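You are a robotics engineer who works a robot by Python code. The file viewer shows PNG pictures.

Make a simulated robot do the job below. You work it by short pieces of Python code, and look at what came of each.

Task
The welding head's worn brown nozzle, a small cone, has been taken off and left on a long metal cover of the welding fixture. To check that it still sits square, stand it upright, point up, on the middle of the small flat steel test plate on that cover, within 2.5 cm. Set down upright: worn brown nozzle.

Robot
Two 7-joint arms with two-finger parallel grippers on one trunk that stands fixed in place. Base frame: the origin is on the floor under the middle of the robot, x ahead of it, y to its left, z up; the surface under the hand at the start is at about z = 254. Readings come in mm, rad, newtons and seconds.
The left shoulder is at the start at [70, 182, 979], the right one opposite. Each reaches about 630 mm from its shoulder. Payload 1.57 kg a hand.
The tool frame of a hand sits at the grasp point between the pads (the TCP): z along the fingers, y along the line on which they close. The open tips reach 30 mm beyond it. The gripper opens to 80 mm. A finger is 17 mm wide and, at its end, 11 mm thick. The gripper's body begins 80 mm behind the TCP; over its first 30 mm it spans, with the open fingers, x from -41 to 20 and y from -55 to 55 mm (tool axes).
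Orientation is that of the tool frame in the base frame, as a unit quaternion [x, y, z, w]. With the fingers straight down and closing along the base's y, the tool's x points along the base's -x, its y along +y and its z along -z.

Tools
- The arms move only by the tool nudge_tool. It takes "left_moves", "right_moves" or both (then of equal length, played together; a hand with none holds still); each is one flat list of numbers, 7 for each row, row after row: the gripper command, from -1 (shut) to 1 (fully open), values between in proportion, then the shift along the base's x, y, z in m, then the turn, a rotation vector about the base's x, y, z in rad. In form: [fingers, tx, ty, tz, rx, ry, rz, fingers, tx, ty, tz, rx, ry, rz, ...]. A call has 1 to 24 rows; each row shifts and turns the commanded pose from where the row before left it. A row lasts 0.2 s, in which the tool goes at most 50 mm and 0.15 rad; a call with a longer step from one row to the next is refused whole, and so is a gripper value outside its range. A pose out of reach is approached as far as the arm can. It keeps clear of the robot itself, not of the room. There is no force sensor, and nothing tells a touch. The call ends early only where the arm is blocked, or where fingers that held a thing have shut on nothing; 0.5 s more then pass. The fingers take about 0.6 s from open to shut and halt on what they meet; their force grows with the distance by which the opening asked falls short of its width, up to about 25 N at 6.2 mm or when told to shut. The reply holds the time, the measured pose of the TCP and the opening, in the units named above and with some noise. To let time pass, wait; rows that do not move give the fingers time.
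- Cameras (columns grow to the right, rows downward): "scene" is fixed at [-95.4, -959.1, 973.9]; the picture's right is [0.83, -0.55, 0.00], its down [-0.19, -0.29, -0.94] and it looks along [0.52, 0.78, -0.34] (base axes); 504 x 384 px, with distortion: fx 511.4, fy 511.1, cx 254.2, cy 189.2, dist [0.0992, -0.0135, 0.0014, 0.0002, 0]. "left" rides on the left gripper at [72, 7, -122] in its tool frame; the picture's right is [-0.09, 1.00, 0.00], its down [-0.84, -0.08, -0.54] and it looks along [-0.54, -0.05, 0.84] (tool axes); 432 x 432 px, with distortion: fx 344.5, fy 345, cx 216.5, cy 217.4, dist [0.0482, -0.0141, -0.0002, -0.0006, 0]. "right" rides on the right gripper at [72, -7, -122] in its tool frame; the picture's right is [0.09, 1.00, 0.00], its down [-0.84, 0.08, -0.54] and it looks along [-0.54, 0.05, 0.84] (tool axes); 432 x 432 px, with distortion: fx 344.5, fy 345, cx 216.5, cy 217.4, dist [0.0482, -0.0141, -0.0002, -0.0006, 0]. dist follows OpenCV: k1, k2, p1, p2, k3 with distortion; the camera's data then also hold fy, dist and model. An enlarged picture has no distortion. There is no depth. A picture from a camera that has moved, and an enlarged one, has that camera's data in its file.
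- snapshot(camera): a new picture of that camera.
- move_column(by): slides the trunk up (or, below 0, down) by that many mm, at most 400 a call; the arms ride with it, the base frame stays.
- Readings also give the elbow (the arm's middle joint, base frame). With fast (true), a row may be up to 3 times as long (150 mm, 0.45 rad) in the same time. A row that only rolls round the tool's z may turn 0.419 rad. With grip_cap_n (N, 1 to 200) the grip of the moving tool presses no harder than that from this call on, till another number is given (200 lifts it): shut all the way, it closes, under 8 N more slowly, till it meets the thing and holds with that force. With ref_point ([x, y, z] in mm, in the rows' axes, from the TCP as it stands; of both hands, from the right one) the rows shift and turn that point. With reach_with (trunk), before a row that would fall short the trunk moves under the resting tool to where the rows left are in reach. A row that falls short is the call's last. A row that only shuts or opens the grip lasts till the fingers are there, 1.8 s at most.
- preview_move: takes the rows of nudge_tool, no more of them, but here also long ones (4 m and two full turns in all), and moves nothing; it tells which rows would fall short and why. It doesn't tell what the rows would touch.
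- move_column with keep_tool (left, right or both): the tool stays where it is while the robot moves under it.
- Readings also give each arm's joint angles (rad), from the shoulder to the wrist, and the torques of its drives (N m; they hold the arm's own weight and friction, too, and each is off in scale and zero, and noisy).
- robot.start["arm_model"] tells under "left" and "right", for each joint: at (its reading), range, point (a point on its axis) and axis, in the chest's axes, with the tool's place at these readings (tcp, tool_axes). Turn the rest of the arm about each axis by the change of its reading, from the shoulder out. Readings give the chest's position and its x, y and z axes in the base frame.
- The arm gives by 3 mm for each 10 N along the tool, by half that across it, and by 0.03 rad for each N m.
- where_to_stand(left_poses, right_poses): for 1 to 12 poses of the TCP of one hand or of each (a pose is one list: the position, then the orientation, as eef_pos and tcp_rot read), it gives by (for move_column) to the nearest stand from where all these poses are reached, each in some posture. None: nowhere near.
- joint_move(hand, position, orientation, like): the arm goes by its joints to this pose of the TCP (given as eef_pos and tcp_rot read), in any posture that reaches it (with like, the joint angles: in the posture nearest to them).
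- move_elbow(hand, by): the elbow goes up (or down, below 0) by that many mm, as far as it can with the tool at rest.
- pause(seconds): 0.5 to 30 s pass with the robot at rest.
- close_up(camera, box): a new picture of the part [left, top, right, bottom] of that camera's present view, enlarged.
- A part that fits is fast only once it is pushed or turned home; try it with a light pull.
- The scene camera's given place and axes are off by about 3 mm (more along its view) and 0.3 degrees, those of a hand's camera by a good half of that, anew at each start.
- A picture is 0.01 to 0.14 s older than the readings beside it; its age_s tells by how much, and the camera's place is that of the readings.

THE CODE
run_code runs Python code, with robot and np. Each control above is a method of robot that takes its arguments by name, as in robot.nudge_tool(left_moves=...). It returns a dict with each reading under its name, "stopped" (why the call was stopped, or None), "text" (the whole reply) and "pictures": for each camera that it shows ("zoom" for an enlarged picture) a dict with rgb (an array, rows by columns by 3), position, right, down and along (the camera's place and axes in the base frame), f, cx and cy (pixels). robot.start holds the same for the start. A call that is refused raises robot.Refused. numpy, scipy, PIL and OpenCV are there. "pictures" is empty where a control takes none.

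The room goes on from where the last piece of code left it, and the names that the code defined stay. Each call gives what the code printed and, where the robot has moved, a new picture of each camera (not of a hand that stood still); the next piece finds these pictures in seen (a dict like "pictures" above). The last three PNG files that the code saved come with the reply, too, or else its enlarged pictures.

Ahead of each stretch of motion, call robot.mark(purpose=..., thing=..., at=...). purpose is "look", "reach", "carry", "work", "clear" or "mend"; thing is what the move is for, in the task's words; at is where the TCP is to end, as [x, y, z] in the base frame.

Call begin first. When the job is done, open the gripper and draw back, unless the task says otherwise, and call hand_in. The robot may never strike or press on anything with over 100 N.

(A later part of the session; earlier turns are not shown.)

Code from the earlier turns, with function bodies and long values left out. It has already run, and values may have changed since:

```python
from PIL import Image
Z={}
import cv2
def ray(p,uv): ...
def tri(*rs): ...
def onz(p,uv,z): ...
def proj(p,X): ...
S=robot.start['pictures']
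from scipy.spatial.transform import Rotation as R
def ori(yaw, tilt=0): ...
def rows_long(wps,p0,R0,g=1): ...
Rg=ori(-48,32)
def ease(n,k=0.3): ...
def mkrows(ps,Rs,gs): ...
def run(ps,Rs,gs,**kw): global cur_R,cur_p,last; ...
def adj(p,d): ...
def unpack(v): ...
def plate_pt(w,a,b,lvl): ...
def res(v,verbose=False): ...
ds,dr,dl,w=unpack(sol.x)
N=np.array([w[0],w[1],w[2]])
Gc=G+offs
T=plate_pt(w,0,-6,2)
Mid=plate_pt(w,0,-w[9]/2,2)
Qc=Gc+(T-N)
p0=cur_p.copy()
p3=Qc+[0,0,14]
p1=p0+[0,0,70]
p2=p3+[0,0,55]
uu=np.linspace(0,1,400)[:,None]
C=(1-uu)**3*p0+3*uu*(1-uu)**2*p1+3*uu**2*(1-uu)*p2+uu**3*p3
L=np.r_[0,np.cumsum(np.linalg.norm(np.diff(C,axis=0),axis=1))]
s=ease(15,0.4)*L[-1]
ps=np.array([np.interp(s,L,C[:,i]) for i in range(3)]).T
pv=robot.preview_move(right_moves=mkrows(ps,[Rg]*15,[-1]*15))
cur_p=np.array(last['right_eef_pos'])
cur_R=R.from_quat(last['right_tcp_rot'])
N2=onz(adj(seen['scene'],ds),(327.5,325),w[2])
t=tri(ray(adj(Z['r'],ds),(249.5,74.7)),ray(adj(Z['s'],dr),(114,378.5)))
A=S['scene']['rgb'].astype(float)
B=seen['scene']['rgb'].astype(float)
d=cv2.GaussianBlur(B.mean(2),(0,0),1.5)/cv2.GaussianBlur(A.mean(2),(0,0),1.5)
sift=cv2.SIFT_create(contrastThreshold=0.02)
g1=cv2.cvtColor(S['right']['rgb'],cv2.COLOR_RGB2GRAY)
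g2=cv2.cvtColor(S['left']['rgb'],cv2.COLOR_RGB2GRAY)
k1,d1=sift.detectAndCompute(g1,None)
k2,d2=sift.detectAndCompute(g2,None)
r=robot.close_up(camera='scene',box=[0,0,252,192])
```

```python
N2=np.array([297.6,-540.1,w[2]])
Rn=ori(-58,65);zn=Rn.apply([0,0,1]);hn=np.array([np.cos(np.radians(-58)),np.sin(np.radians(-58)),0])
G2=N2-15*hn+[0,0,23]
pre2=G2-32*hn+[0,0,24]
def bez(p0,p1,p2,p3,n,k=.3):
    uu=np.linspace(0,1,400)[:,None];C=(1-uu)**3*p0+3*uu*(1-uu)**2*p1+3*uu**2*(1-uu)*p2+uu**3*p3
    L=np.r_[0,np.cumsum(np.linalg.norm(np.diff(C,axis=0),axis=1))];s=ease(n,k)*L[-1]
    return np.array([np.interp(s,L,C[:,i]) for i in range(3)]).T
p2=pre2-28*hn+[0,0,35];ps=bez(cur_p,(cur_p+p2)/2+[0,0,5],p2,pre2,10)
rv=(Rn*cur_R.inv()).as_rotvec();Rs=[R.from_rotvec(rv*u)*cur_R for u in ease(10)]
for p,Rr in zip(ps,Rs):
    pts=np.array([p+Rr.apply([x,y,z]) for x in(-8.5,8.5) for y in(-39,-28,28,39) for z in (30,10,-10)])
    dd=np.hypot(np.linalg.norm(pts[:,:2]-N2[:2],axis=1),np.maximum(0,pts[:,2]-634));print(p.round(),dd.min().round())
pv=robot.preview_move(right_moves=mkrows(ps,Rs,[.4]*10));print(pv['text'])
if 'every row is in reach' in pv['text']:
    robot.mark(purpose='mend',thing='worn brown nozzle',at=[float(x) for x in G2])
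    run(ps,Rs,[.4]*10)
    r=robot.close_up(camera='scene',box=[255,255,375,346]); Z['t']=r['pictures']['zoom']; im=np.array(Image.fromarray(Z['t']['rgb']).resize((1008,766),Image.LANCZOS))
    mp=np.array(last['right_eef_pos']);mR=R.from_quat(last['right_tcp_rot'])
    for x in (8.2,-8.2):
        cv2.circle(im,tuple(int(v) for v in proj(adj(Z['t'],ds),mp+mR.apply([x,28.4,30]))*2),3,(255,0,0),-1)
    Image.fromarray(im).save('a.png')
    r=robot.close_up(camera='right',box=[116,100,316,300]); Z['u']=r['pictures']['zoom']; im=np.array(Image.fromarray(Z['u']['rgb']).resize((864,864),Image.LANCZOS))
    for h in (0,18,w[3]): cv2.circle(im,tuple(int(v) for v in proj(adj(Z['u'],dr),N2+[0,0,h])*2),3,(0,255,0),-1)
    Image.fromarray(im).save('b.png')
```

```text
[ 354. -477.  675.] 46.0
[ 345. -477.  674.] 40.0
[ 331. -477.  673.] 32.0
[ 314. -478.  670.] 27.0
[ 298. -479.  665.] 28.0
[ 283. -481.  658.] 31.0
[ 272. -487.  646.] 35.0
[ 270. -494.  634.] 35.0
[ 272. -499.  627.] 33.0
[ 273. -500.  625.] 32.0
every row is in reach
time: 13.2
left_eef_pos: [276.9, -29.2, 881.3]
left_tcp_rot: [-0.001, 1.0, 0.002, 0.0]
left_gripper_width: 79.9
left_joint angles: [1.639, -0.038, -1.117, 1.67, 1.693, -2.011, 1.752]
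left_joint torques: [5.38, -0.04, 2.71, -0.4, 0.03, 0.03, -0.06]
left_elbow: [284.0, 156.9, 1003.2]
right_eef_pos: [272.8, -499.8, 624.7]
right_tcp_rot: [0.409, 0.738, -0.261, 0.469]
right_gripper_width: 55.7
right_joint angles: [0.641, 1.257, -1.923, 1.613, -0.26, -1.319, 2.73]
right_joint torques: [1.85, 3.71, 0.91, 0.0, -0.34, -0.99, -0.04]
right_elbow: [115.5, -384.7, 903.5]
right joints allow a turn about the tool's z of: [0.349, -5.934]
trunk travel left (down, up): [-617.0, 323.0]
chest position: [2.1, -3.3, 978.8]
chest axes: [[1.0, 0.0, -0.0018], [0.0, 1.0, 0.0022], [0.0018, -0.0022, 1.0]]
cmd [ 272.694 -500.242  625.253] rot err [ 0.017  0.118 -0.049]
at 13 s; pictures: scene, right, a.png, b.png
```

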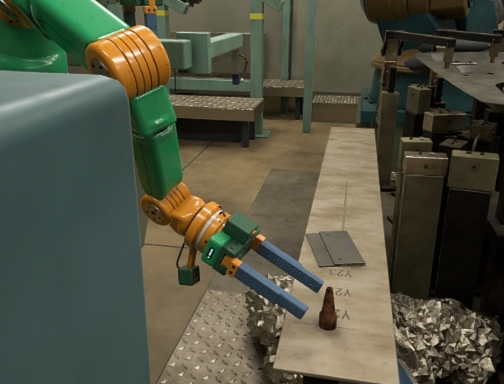

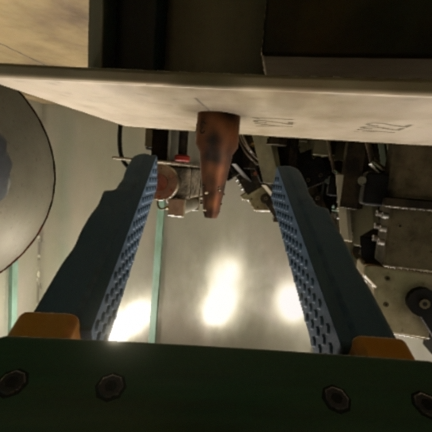

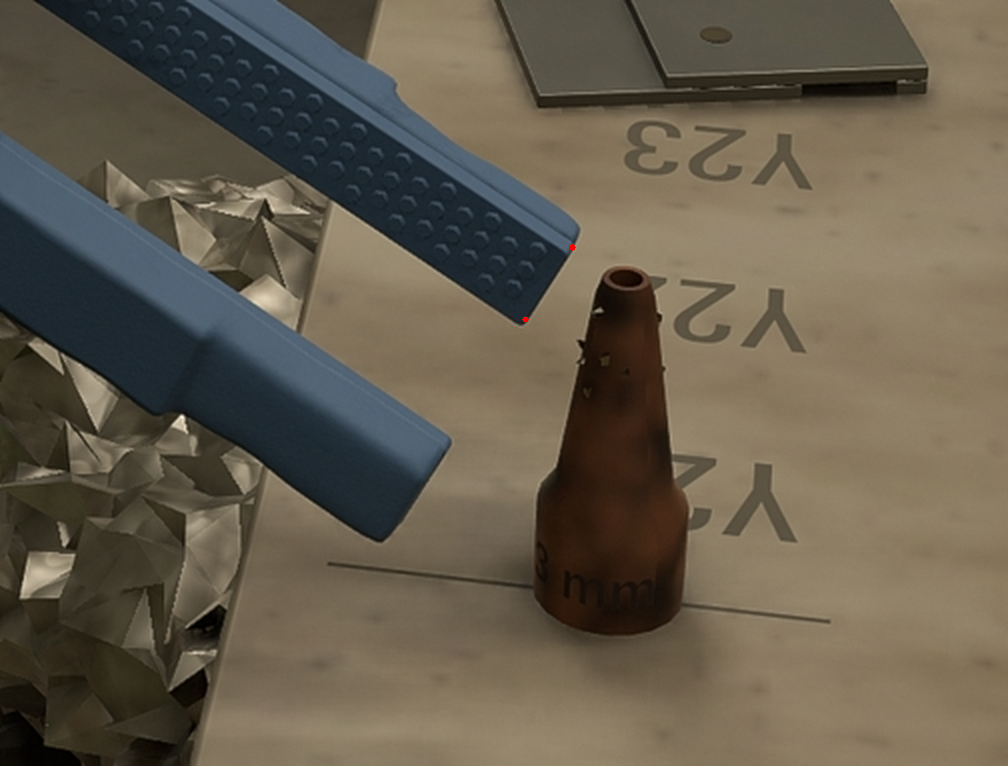

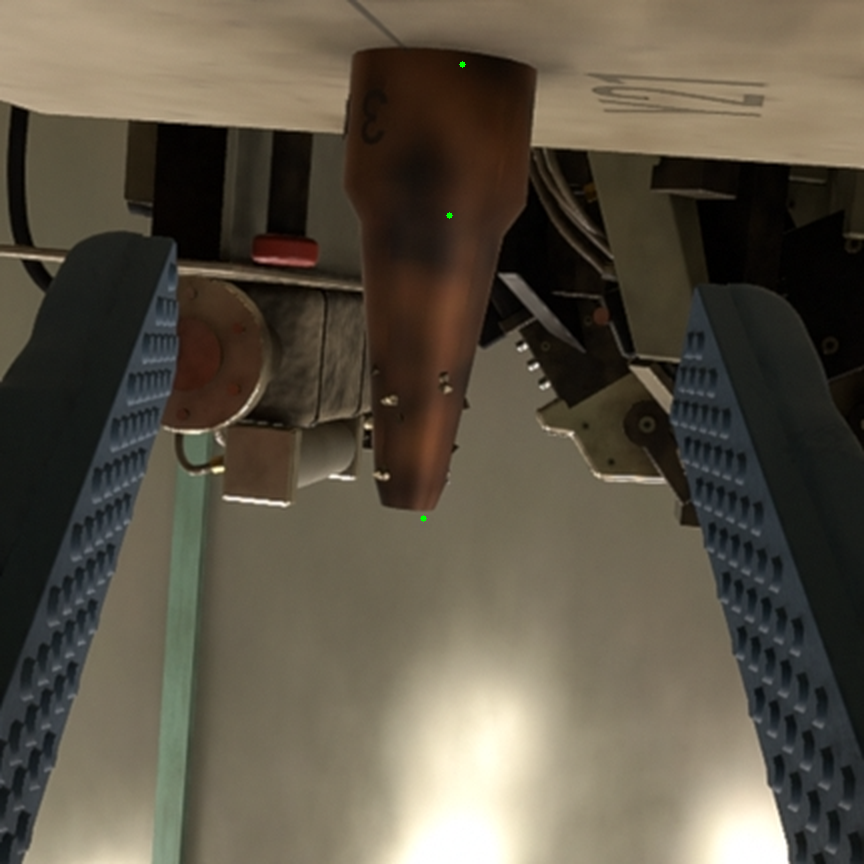

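```python
lat=Rn.apply([0,1,0]);G2c=G2-1.8*lat+[0,0,-0.4]
robot.mark(purpose='mend',thing='worn brown nozzle',at=[float(x) for x in G2c])
run([cur_p+(G2c-cur_p)*u for u in ease(5)],[Rn]*5,[.4]*5)
def look(k1,b1,k2,b2=[116,100,316,300]):
    r=robot.close_up(camera='scene',box=b1); Z[k1]=r['pictures']['zoom']; Image.fromarray(Z[k1]['rgb']).resize((1008,766),Image.LANCZOS).save('a.png')
    r=robot.close_up(camera='right',box=b2); Z[k2]=r['pictures']['zoom']; Image.fromarray(Z[k2]['rgb']).resize((864,864),Image.LANCZOS).save('b.png')
look('v',[255,255,375,346],'w')
for yaw in (-58,-48,-40):
    Rp=ori(yaw,65);hp=np.array([np.cos(np.radians(yaw)),np.sin(np.radians(yaw)),0]);Q2=T-15*hp+[0,0,23]
    print(yaw,robot.preview_move(right_moves=rows_long([(cur_p+[0,0,18],Rn),(Q2+[0,0,12],Rp),(Q2,Rp),(Q2-70*hp+[0,0,50],Rp)],cur_p,cur_R))['text'])
```

```text
time: 14.6
left_eef_pos: [276.9, -28.9, 881.4]
left_tcp_rot: [-0.001, 1.0, 0.001, 0.0]
left_gripper_width: 79.9
left_joint angles: [1.637, -0.037, -1.117, 1.672, 1.693, -2.011, 1.752]
left_joint torques: [5.4, -0.29, 2.62, -0.61, 0.01, 0.05, -0.07]
left_elbow: [284.0, 156.9, 1003.2]
right_eef_pos: [287.9, -528.8, 600.9]
right_tcp_rot: [0.408, 0.739, -0.261, 0.469]
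right_gripper_width: 55.7
right_joint angles: [0.607, 1.141, -1.906, 1.299, -0.253, -1.126, 2.796]
right_joint torques: [3.0, 4.4, 0.84, -0.24, -0.15, -0.91, -0.07]
right_elbow: [127.3, -371.0, 885.8]
right joints allow a turn about the tool's z of: [0.175, -5.934]
trunk travel left (down, up): [-617.0, 323.0]
chest position: [2.1, -3.1, 978.8]
chest axes: [[1.0, 0.0, -0.0018], [0.0, 1.0, 0.002], [0.0018, -0.002, 1.0]]
cmd [ 288.125 -528.333  600.853] rot err [-0.007  0.202  0.083]
-58 every row is in reach
-48 every row is in reach
-40 every row is in reach
at 15 s; pictures: scene, right, a.png, b.png
```

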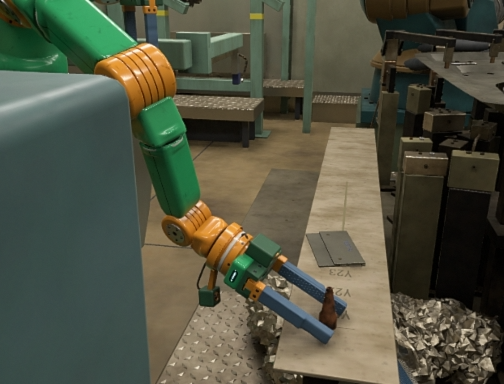

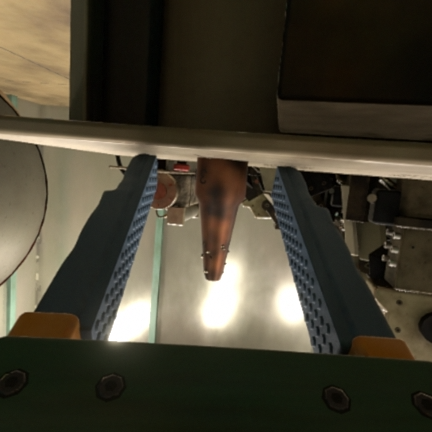

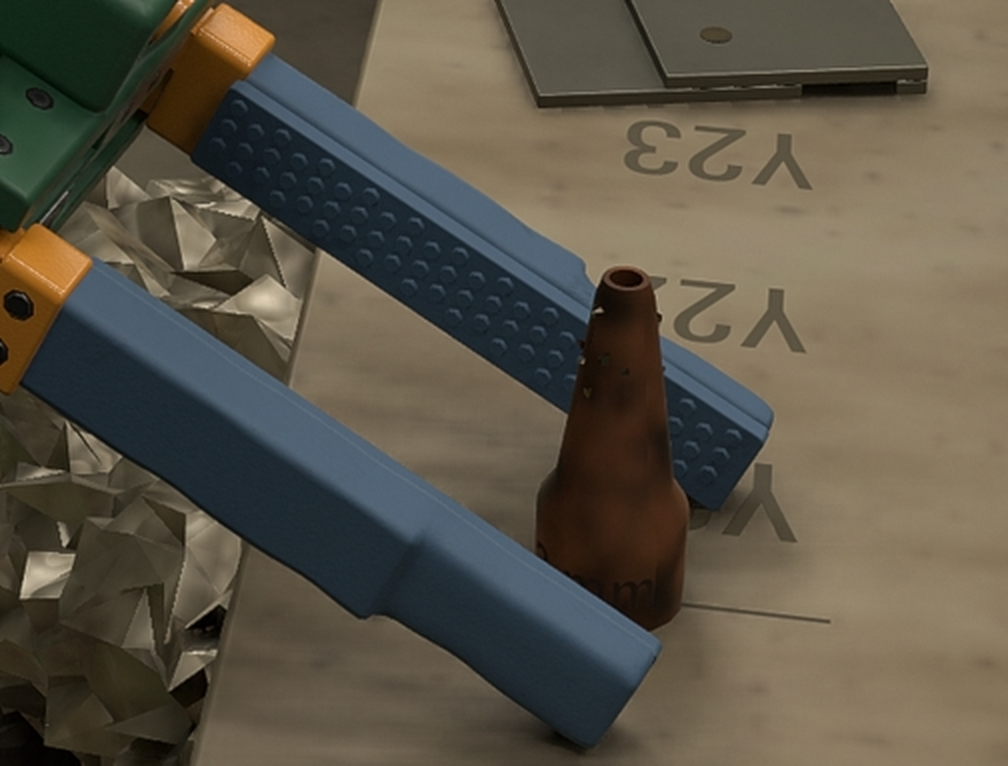

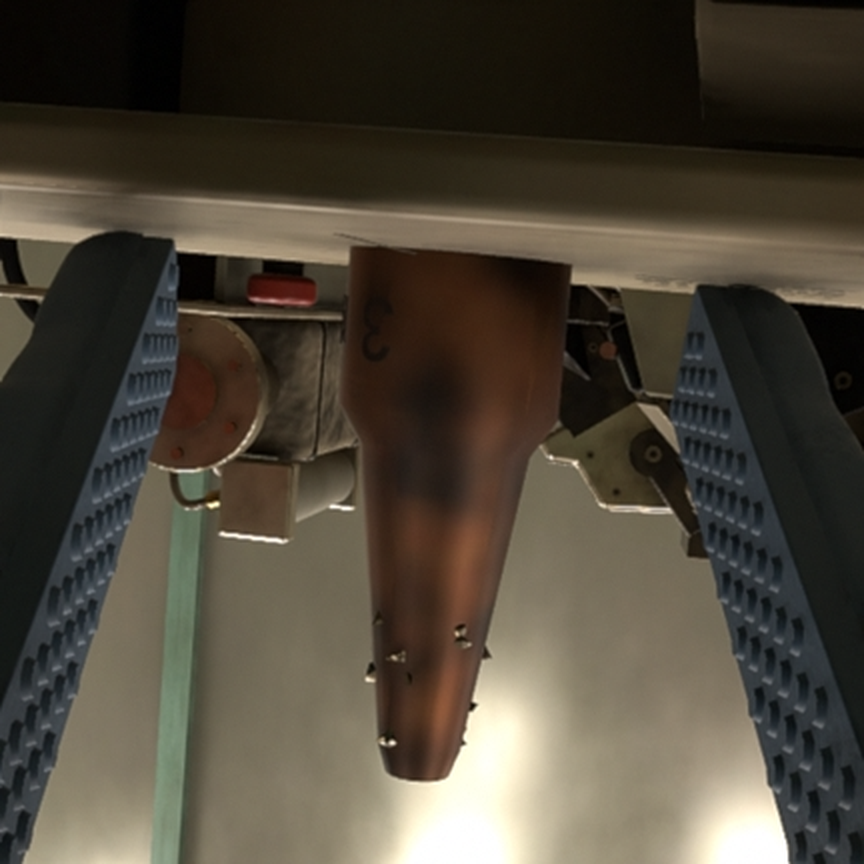

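```python
p=cur_p+2.0*lat+[0,0,0.6]
run([p,p],[Rn]*2,[0.1,-1],grip_cap_n=200)
G2c=cur_p.copy()
look('x',[255,255,375,346],'y')
```

```text
time: 15.2
left_eef_pos: [277.0, -29.2, 881.3]
left_tcp_rot: [-0.001, 1.0, 0.002, 0.0]
left_gripper_width: 79.9
left_joint angles: [1.639, -0.037, -1.117, 1.67, 1.693, -2.011, 1.752]
left_joint torques: [5.47, 0.46, 2.76, -0.04, 0.04, 0.03, -0.02]
left_elbow: [284.0, 156.9, 1003.2]
right_eef_pos: [289.8, -527.7, 601.0]
right_tcp_rot: [0.409, 0.739, -0.259, 0.469]
right_gripper_width: 21.7
right_joint angles: [0.609, 1.138, -1.902, 1.302, -0.251, -1.129, 2.789]
right_joint torques: [2.78, 4.51, 0.86, -0.3, -0.29, -1.01, -0.04]
right_elbow: [126.6, -373.8, 880.5]
right joints allow a turn about the tool's z of: [0.175, -5.934]
trunk travel left (down, up): [-617.0, 323.0]
chest position: [2.2, -3.4, 978.8]
chest axes: [[1.0, 0.0, -0.002], [0.0, 1.0, 0.0023], [0.002, -0.0023, 1.0]]
cmd [ 289.821 -527.273  601.453] rot err [0.216 0.079 0.106]
at 15 s; pictures: scene, right, a.png, b.png
```

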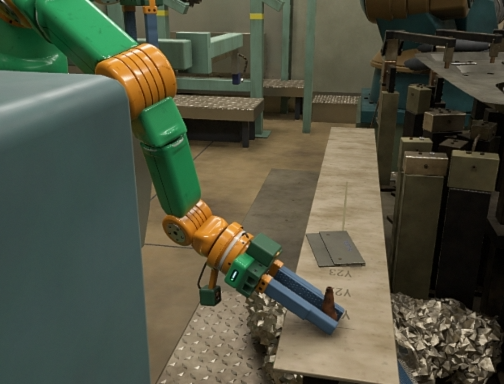

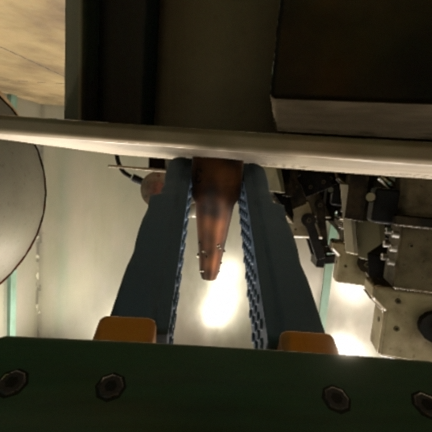

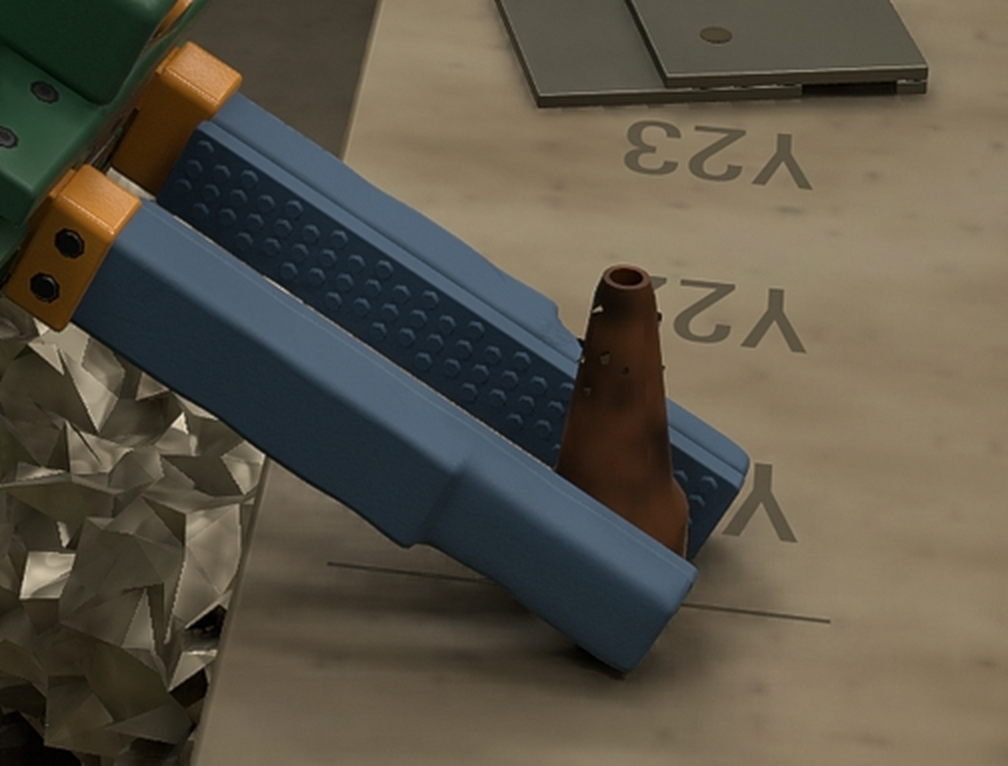

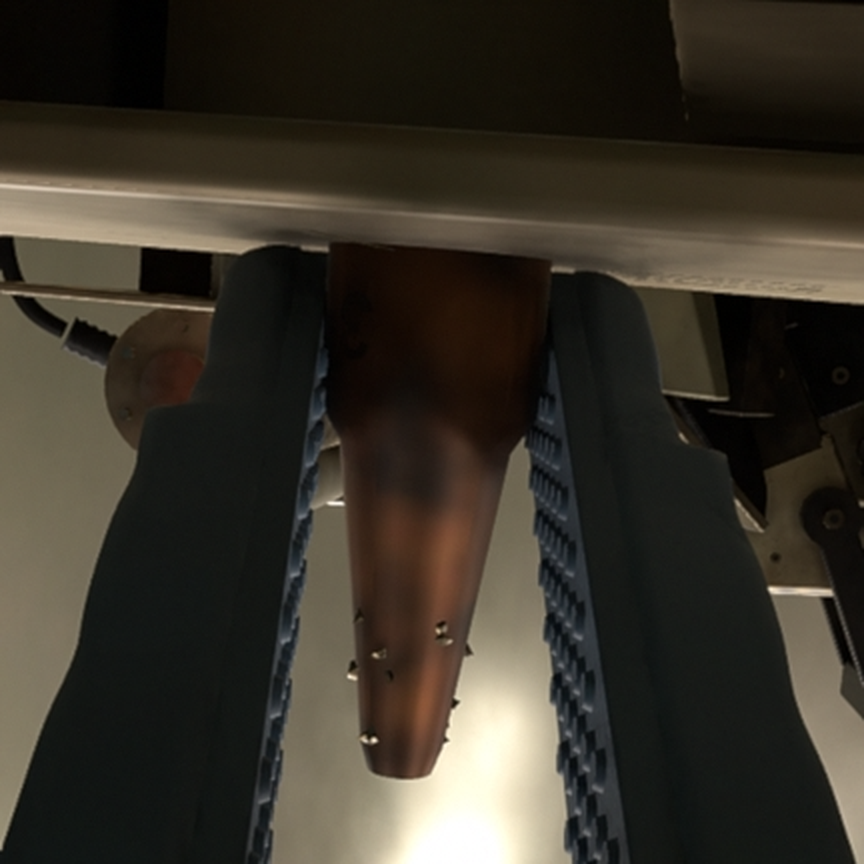

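```python
Q2c=G2c+(T-N2)
robot.mark(purpose='carry',thing='worn brown nozzle',at=[float(x) for x in Q2c])
dv=(T-N2)*[1,1,0];dv/=np.linalg.norm(dv)
run([cur_p+[0,0,3],cur_p+[0,0,10]+dv,cur_p+[0,0,17]+4*dv,cur_p+[0,0,20]+8*dv],[Rn]*4,[-1]*4)
look('x2',[255,255,375,346],'y2')
```

```text
time: 16.5
left_eef_pos: [277.0, -29.2, 881.3]
left_tcp_rot: [-0.001, 1.0, 0.002, 0.0]
left_gripper_width: 79.9
left_joint angles: [1.639, -0.037, -1.117, 1.67, 1.693, -2.012, 1.752]
left_joint torques: [5.55, 0.25, 2.73, -0.16, 0.06, 0.05, -0.04]
left_elbow: [284.0, 156.9, 1003.2]
right_eef_pos: [295.5, -523.3, 620.4]
right_tcp_rot: [0.409, 0.738, -0.26, 0.47]
right_gripper_width: 21.2
right_joint angles: [0.658, 1.218, -1.88, 1.442, -0.237, -1.169, 2.707]
right_joint torques: [2.77, 3.85, 1.18, -0.13, -0.35, -1.18, -0.06]
right_elbow: [122.5, -379.5, 900.0]
right joints allow a turn about the tool's z of: [0.349, -5.934]
trunk travel left (down, up): [-617.0, 323.0]
chest position: [2.3, -3.4, 978.8]
chest axes: [[1.0, 0.0, -0.002], [0.0, 1.0, 0.0023], [0.002, -0.0023, 1.0]]
cmd [ 295.533 -521.672  621.453] rot err [ 0.055 -0.013  0.035]
at 16 s; pictures: scene, right, a.png, b.png
```

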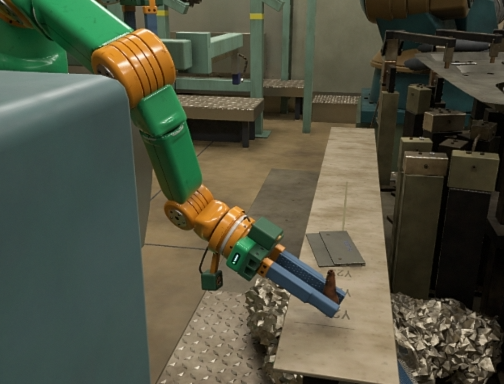

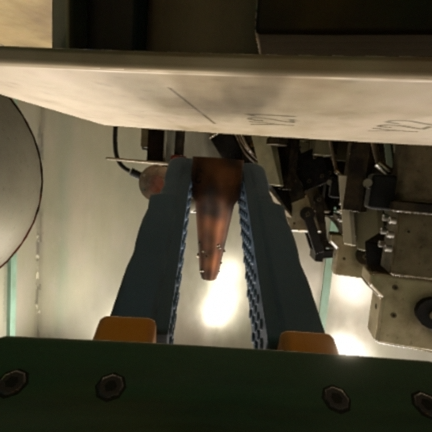

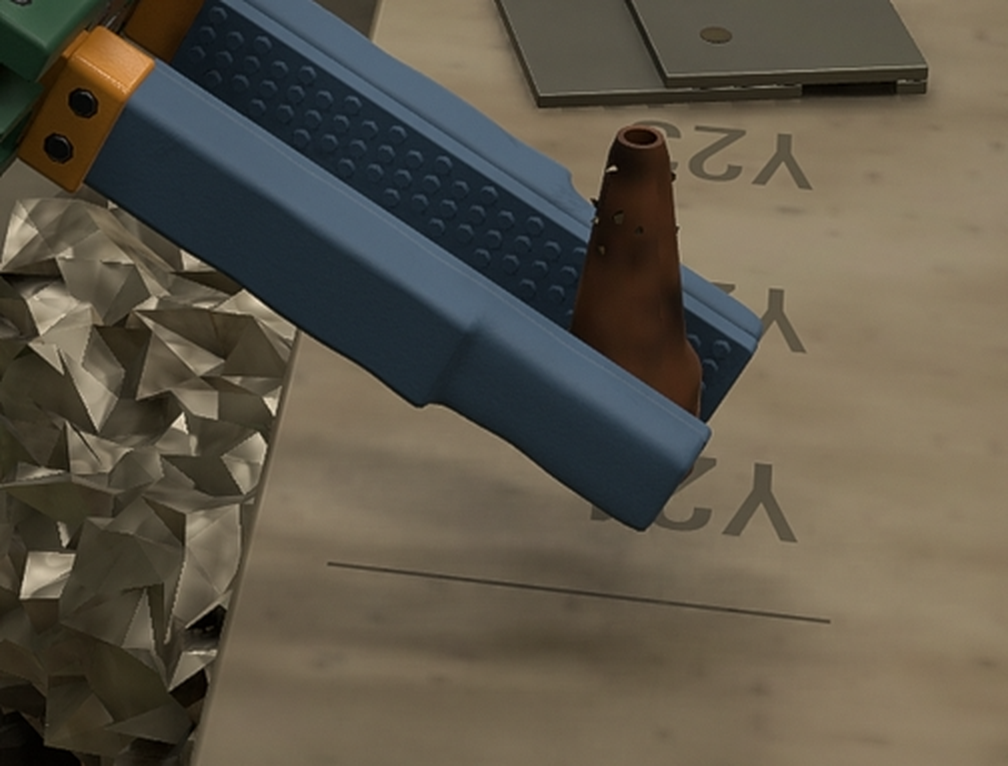

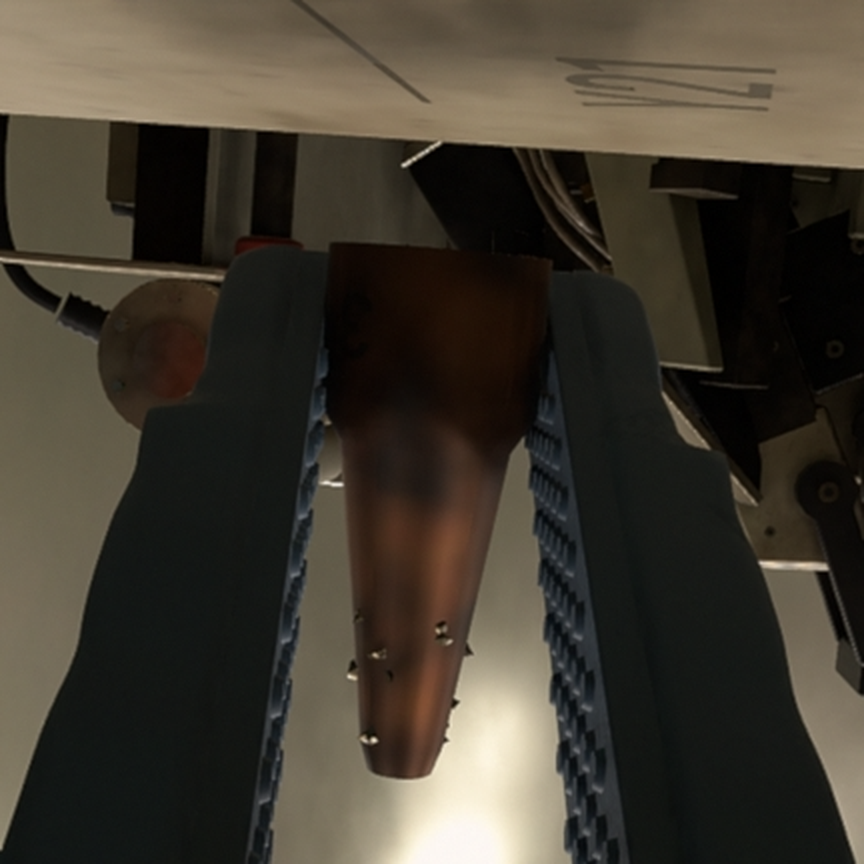

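```python
p3=Q2c+[0,0,8]
ps=bez(cur_p,cur_p+60*dv+[0,0,4],p3-30*dv+[0,0,13],p3,13,0.4)
pv=robot.preview_move(right_moves=mkrows(ps,[Rn]*13,[-1]*13));print(pv['text'])
if 'every row is in reach' in pv['text']:
    run(ps,[Rn]*13,[-1]*13)
    look('x3',[285,195,385,272],'y3')
    print(proj(adj(Z['x3'],ds),T+[0,0,8+w[3]])*2)
```

```text
every row is in reach
time: 19.5
left_eef_pos: [277.0, -29.2, 881.3]
left_tcp_rot: [-0.001, 1.0, 0.002, 0.0]
left_gripper_width: 79.9
left_joint angles: [1.639, -0.04, -1.119, 1.672, 1.693, -2.011, 1.756]
left_joint torques: [5.33, 0.1, 2.79, -0.38, 0.06, 0.05, -0.07]
left_elbow: [286.2, 153.2, 1003.2]
right_eef_pos: [447.1, -374.3, 614.5]
right_tcp_rot: [0.408, 0.738, -0.259, 0.47]
right_gripper_width: 21.2
right_joint angles: [0.881, 0.552, -1.78, 1.011, 0.086, -1.326, 2.32]
right_joint torques: [5.53, 1.65, 1.17, 0.18, -0.71, -0.78, -0.02]
right_elbow: [219.0, -278.9, 850.2]
right joints allow a turn about the tool's z of: [1.047, -5.585]
trunk travel left (down, up): [-617.0, 323.0]
chest position: [3.1, -1.3, 978.2]
chest axes: [[1.0, 0.0, -0.0028], [0.0, 1.0, 0.0015], [0.0028, -0.0015, 1.0]]
cmd [ 446.542 -373.576  615.285] rot err [ 0.086 -0.03   0.174]
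[548.191 161.095]
at 20 s; pictures: scene, right, a.png, b.png
```

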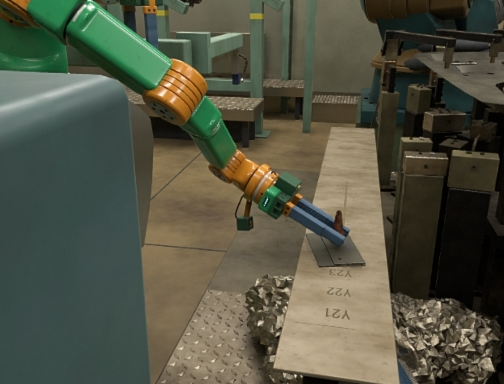

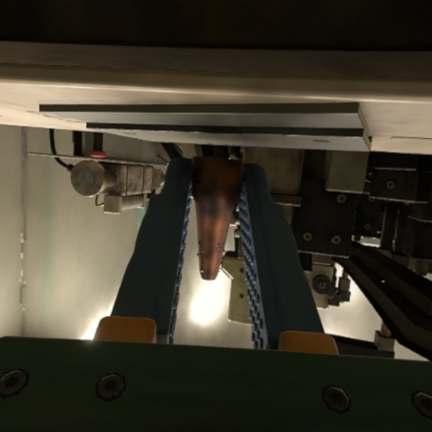

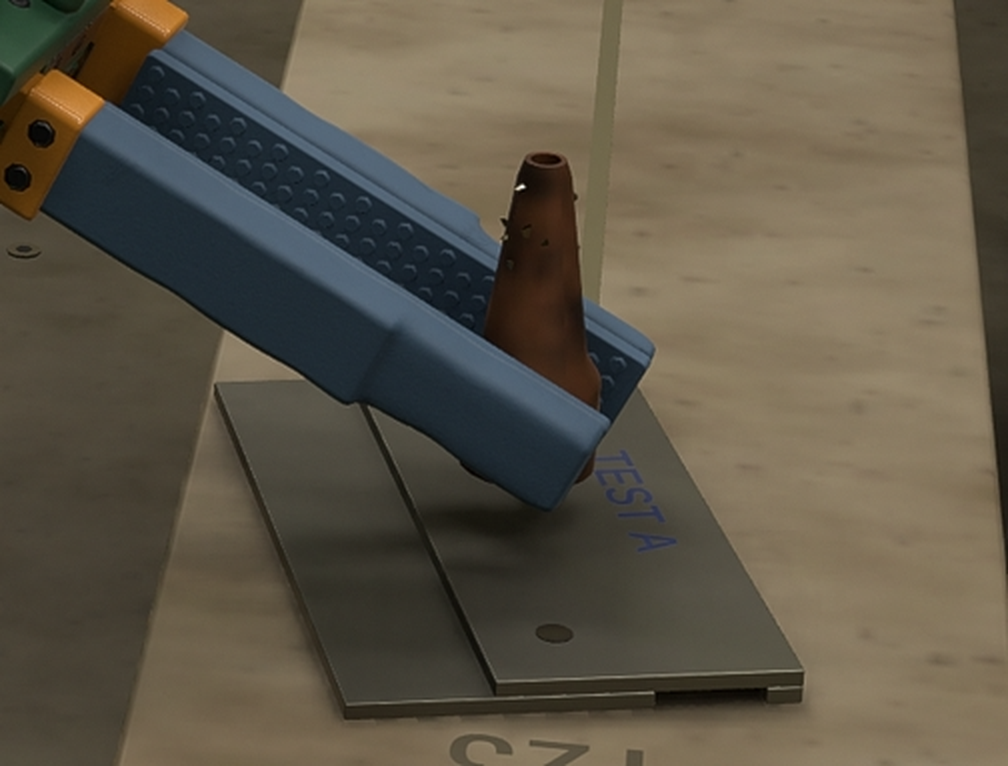

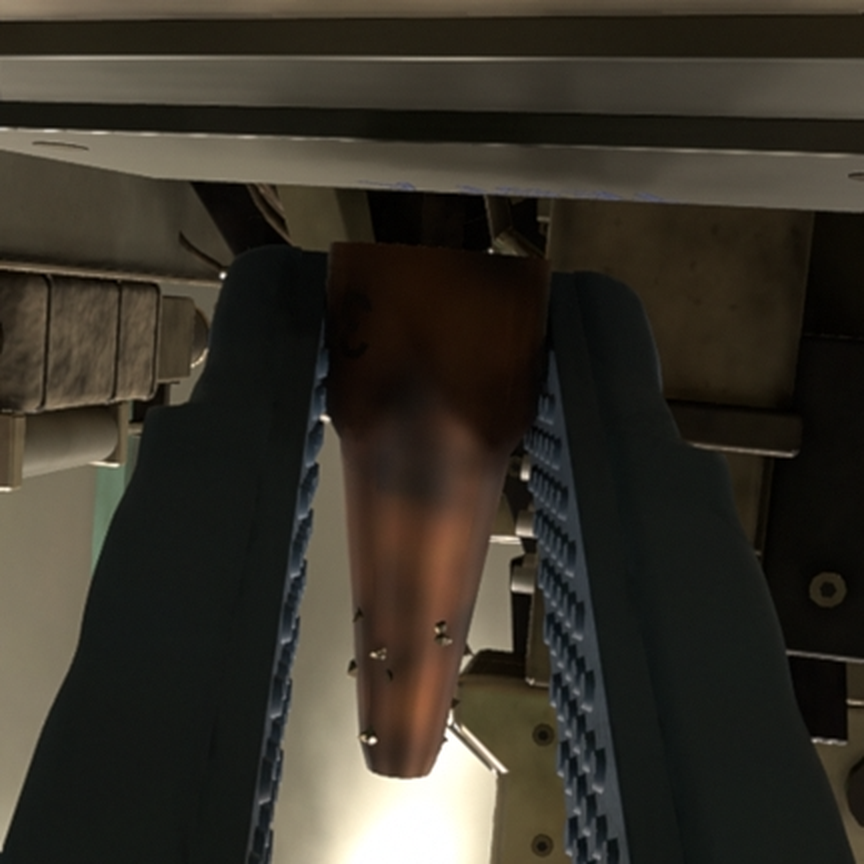

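```python
run([cur_p+[0,0,-z] for z in (3,6,8,8.8)],[Rn]*4,[-1]*4)
look('x4',[285,195,385,272],'y4')
```

```text
time: 20.6
left_eef_pos: [277.0, -29.6, 883.9]
left_tcp_rot: [-0.001, 1.0, 0.001, 0.0]
left_gripper_width: 79.9
left_joint angles: [1.639, -0.04, -1.119, 1.67, 1.693, -2.011, 1.756]
left_joint torques: [5.26, -0.3, 2.65, -0.46, -0.01, 0.08, -0.09]
left_elbow: [286.2, 153.2, 1003.2]
right_eef_pos: [446.4, -373.0, 606.5]
right_tcp_rot: [0.409, 0.737, -0.261, 0.47]
right_gripper_width: 21.2
right_joint angles: [0.857, 0.511, -1.777, 0.929, 0.077, -1.288, 2.332]
right_joint torques: [4.71, 0.62, 0.95, 0.02, -0.32, -0.31, -0.05]
right_elbow: [217.1, -269.0, 844.4]
right joints allow a turn about the tool's z of: [0.873, -5.585]
trunk travel left (down, up): [-617.0, 323.0]
chest position: [2.8, -1.0, 979.7]
chest axes: [[1.0, 0.0, -0.0022], [0.0, 1.0, 0.0009], [0.0022, -0.0009, 1.0]]
cmd [ 446.542 -373.576  606.485] rot err [-0.06  -0.02  -0.066]
at 21 s; pictures: scene, right, a.png, b.png
```

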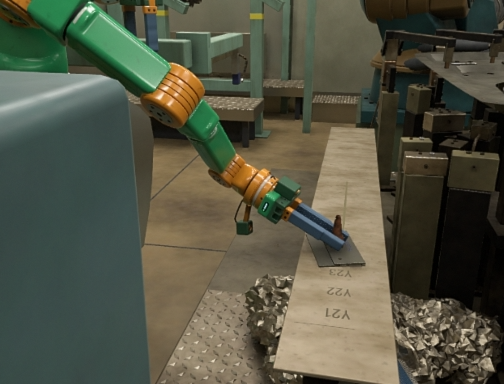

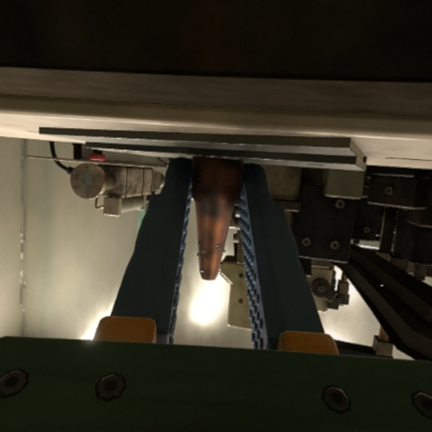

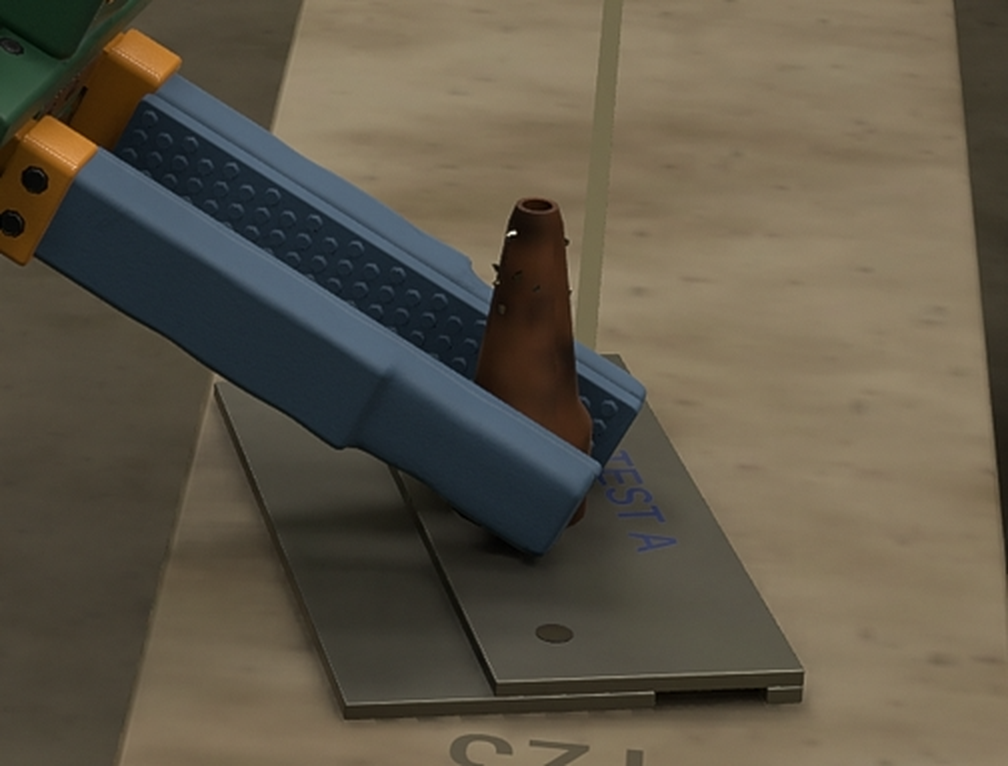

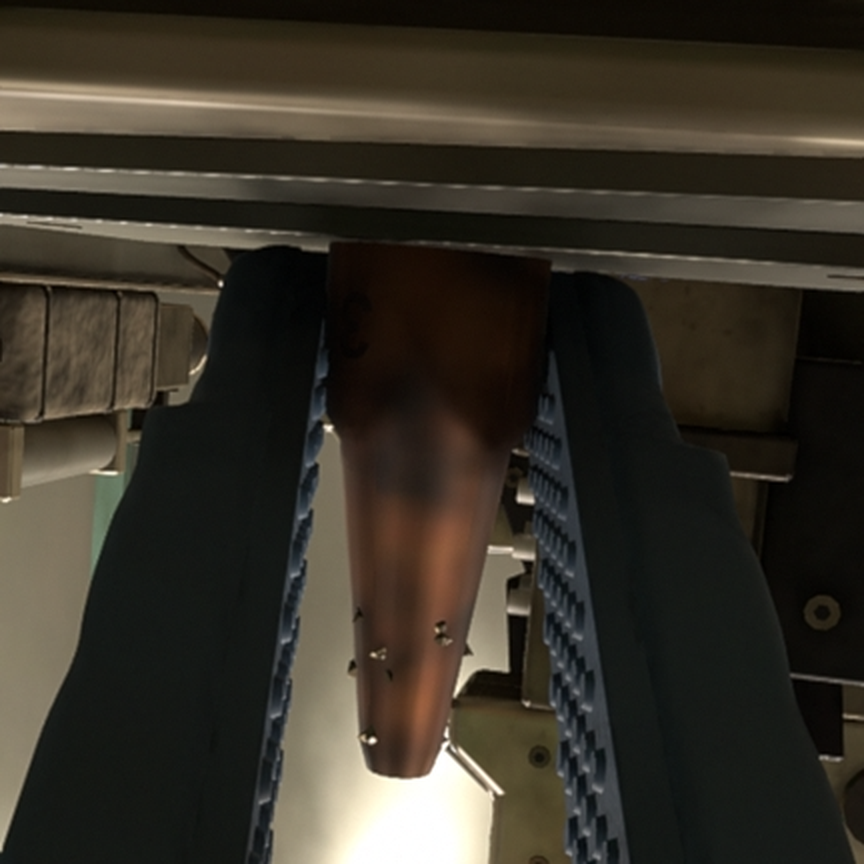

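```python
end=cur_p-80*hn+[0,0,85]
ps=[cur_p.copy()]*3+[cur_p+[0,0,1]]+list(bez(cur_p+[0,0,1],cur_p-25*hn+[0,0,18],end+20*hn-[0,0,30],end,7))
gs=[-0.25,0.2,0.6,1]+[1]*7
pv=robot.preview_move(right_moves=mkrows(ps,[Rn]*11,gs));print(pv['text'])
if 'every row is in reach' in pv['text']:
    robot.mark(purpose='clear',thing='worn brown nozzle',at=[float(x) for x in end])
    run(ps,[Rn]*11,gs)
    look('x5',[285,195,385,272],'y5',[116,10,336,230])
```

```text
every row is in reach
time: 24.1
left_eef_pos: [277.4, -30.0, 883.7]
left_tcp_rot: [-0.001, 1.0, 0.002, 0.0]
left_gripper_width: 79.9
left_joint angles: [1.639, -0.042, -1.119, 1.67, 1.693, -2.011, 1.756]
left_joint torques: [5.54, 0.44, 2.63, -0.12, 0.05, 0.04, -0.03]
left_elbow: [286.2, 153.2, 1003.2]
right_eef_pos: [405.8, -308.4, 691.5]
right_tcp_rot: [0.409, 0.739, -0.259, 0.469]
right_gripper_width: 79.9
right_joint angles: [0.998, 0.696, -1.751, 1.73, 0.133, -1.89, 2.271]
right_joint torques: [5.14, 0.14, 1.67, 0.63, -0.65, -0.7, -0.04]
right_elbow: [220.0, -307.1, 878.5]
right joints allow a turn about the tool's z of: [1.745, -5.76]
trunk travel left (down, up): [-617.0, 323.0]
chest position: [3.1, -1.4, 979.6]
chest axes: [[1.0, 0.0, -0.0026], [0.0, 1.0, 0.0013], [0.0026, -0.0013, 1.0]]
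cmd [ 404.148 -305.732  691.485] rot err [0.216 0.079 0.106]
at 24 s; pictures: scene, right, a.png, b.png
```

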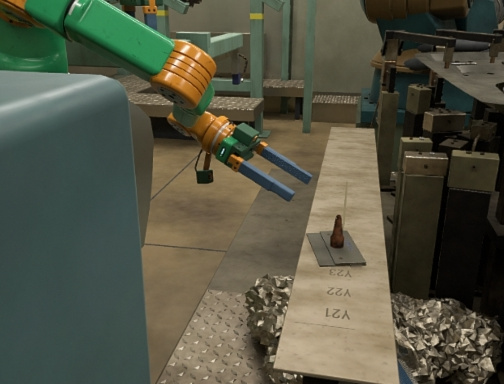

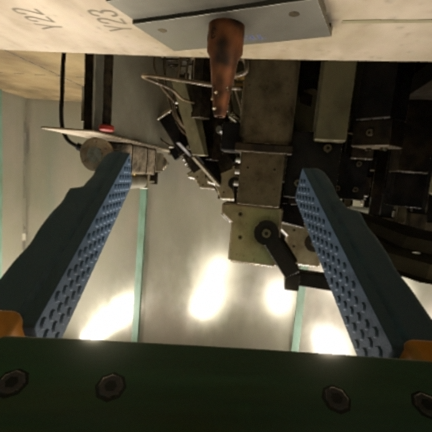

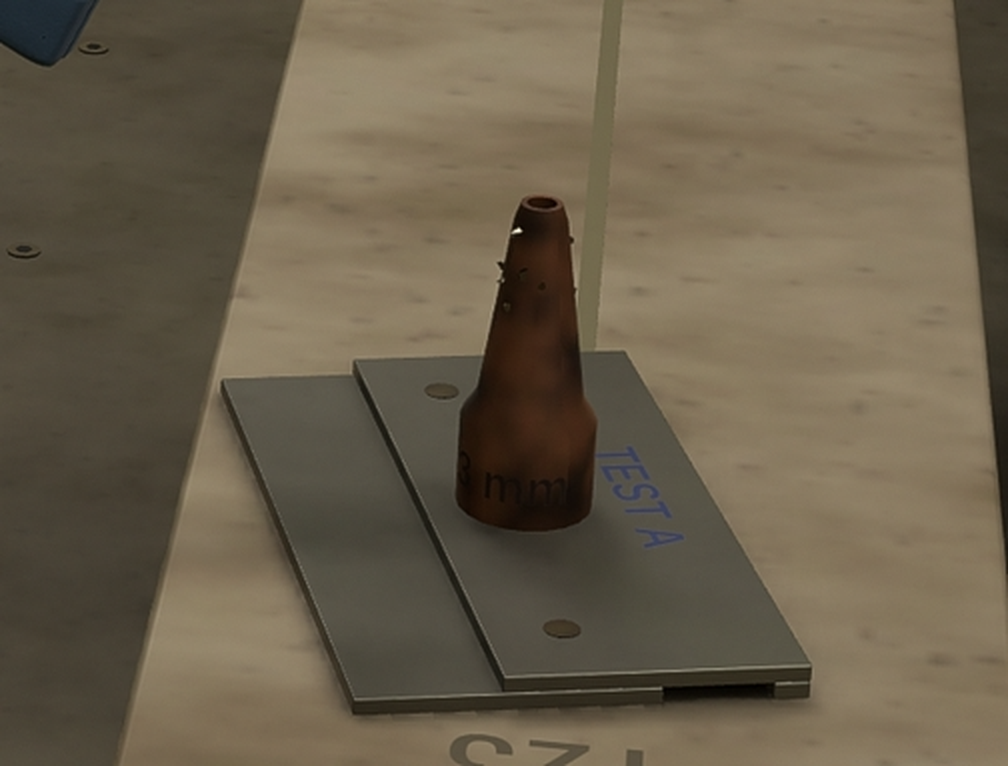

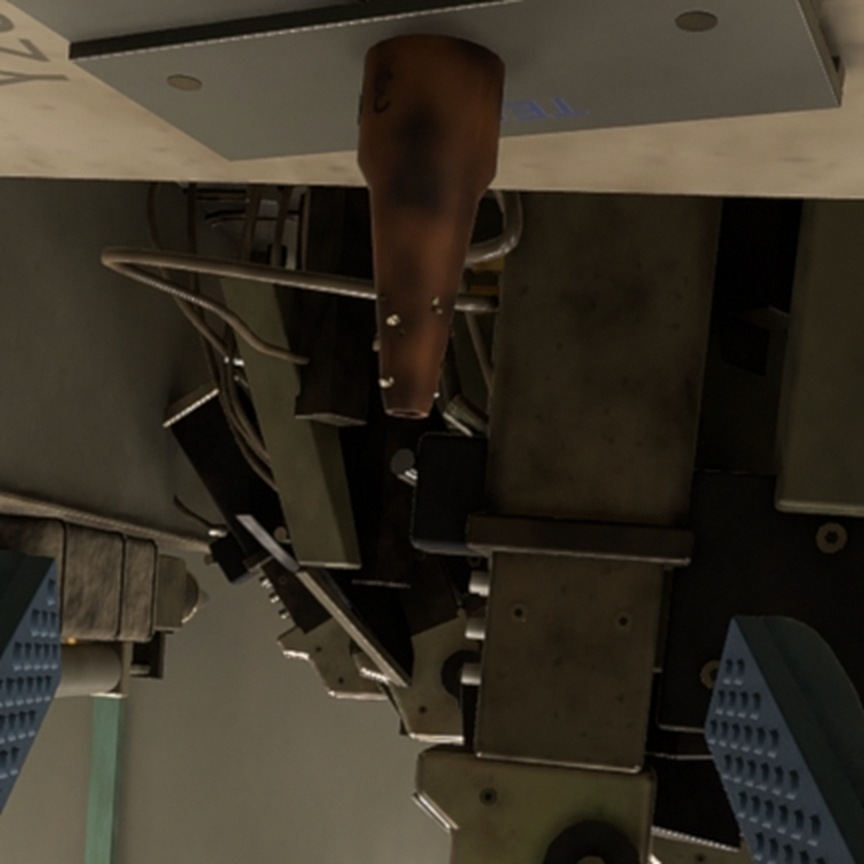

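```python
p=adj(Z['x5'],ds);zt=w[2]+2*w[10];zl=w[2]+w[10]
c=np.mean([onz(p,(221/2,379/2),zl),onz(p,(354/2,699/2),zl),onz(p,(626/2,351/2),zt),onz(p,(811/2,666/2),zt)],0)
b=onz(p,(524/2,501/2),zt);t=onz(p,(541/2,203/2),zt+w[3])
print('plate mid',c,'shift',np.linalg.norm((c-Mid)[:2]));print('base',b,'tip',t,'offset',np.linalg.norm((b-c)[:2]))
```

```text
plate mid [ 451.019 -383.153  582.627] shift 1.9702553100648672
base [ 455.776 -384.182  584.085] tip [ 454.563 -385.103  639.627] offset 4.866932800604595
at 24 s; pictures: none, as the robot has not moved
```

Request:
hand_in()

```text
Handed in.
```

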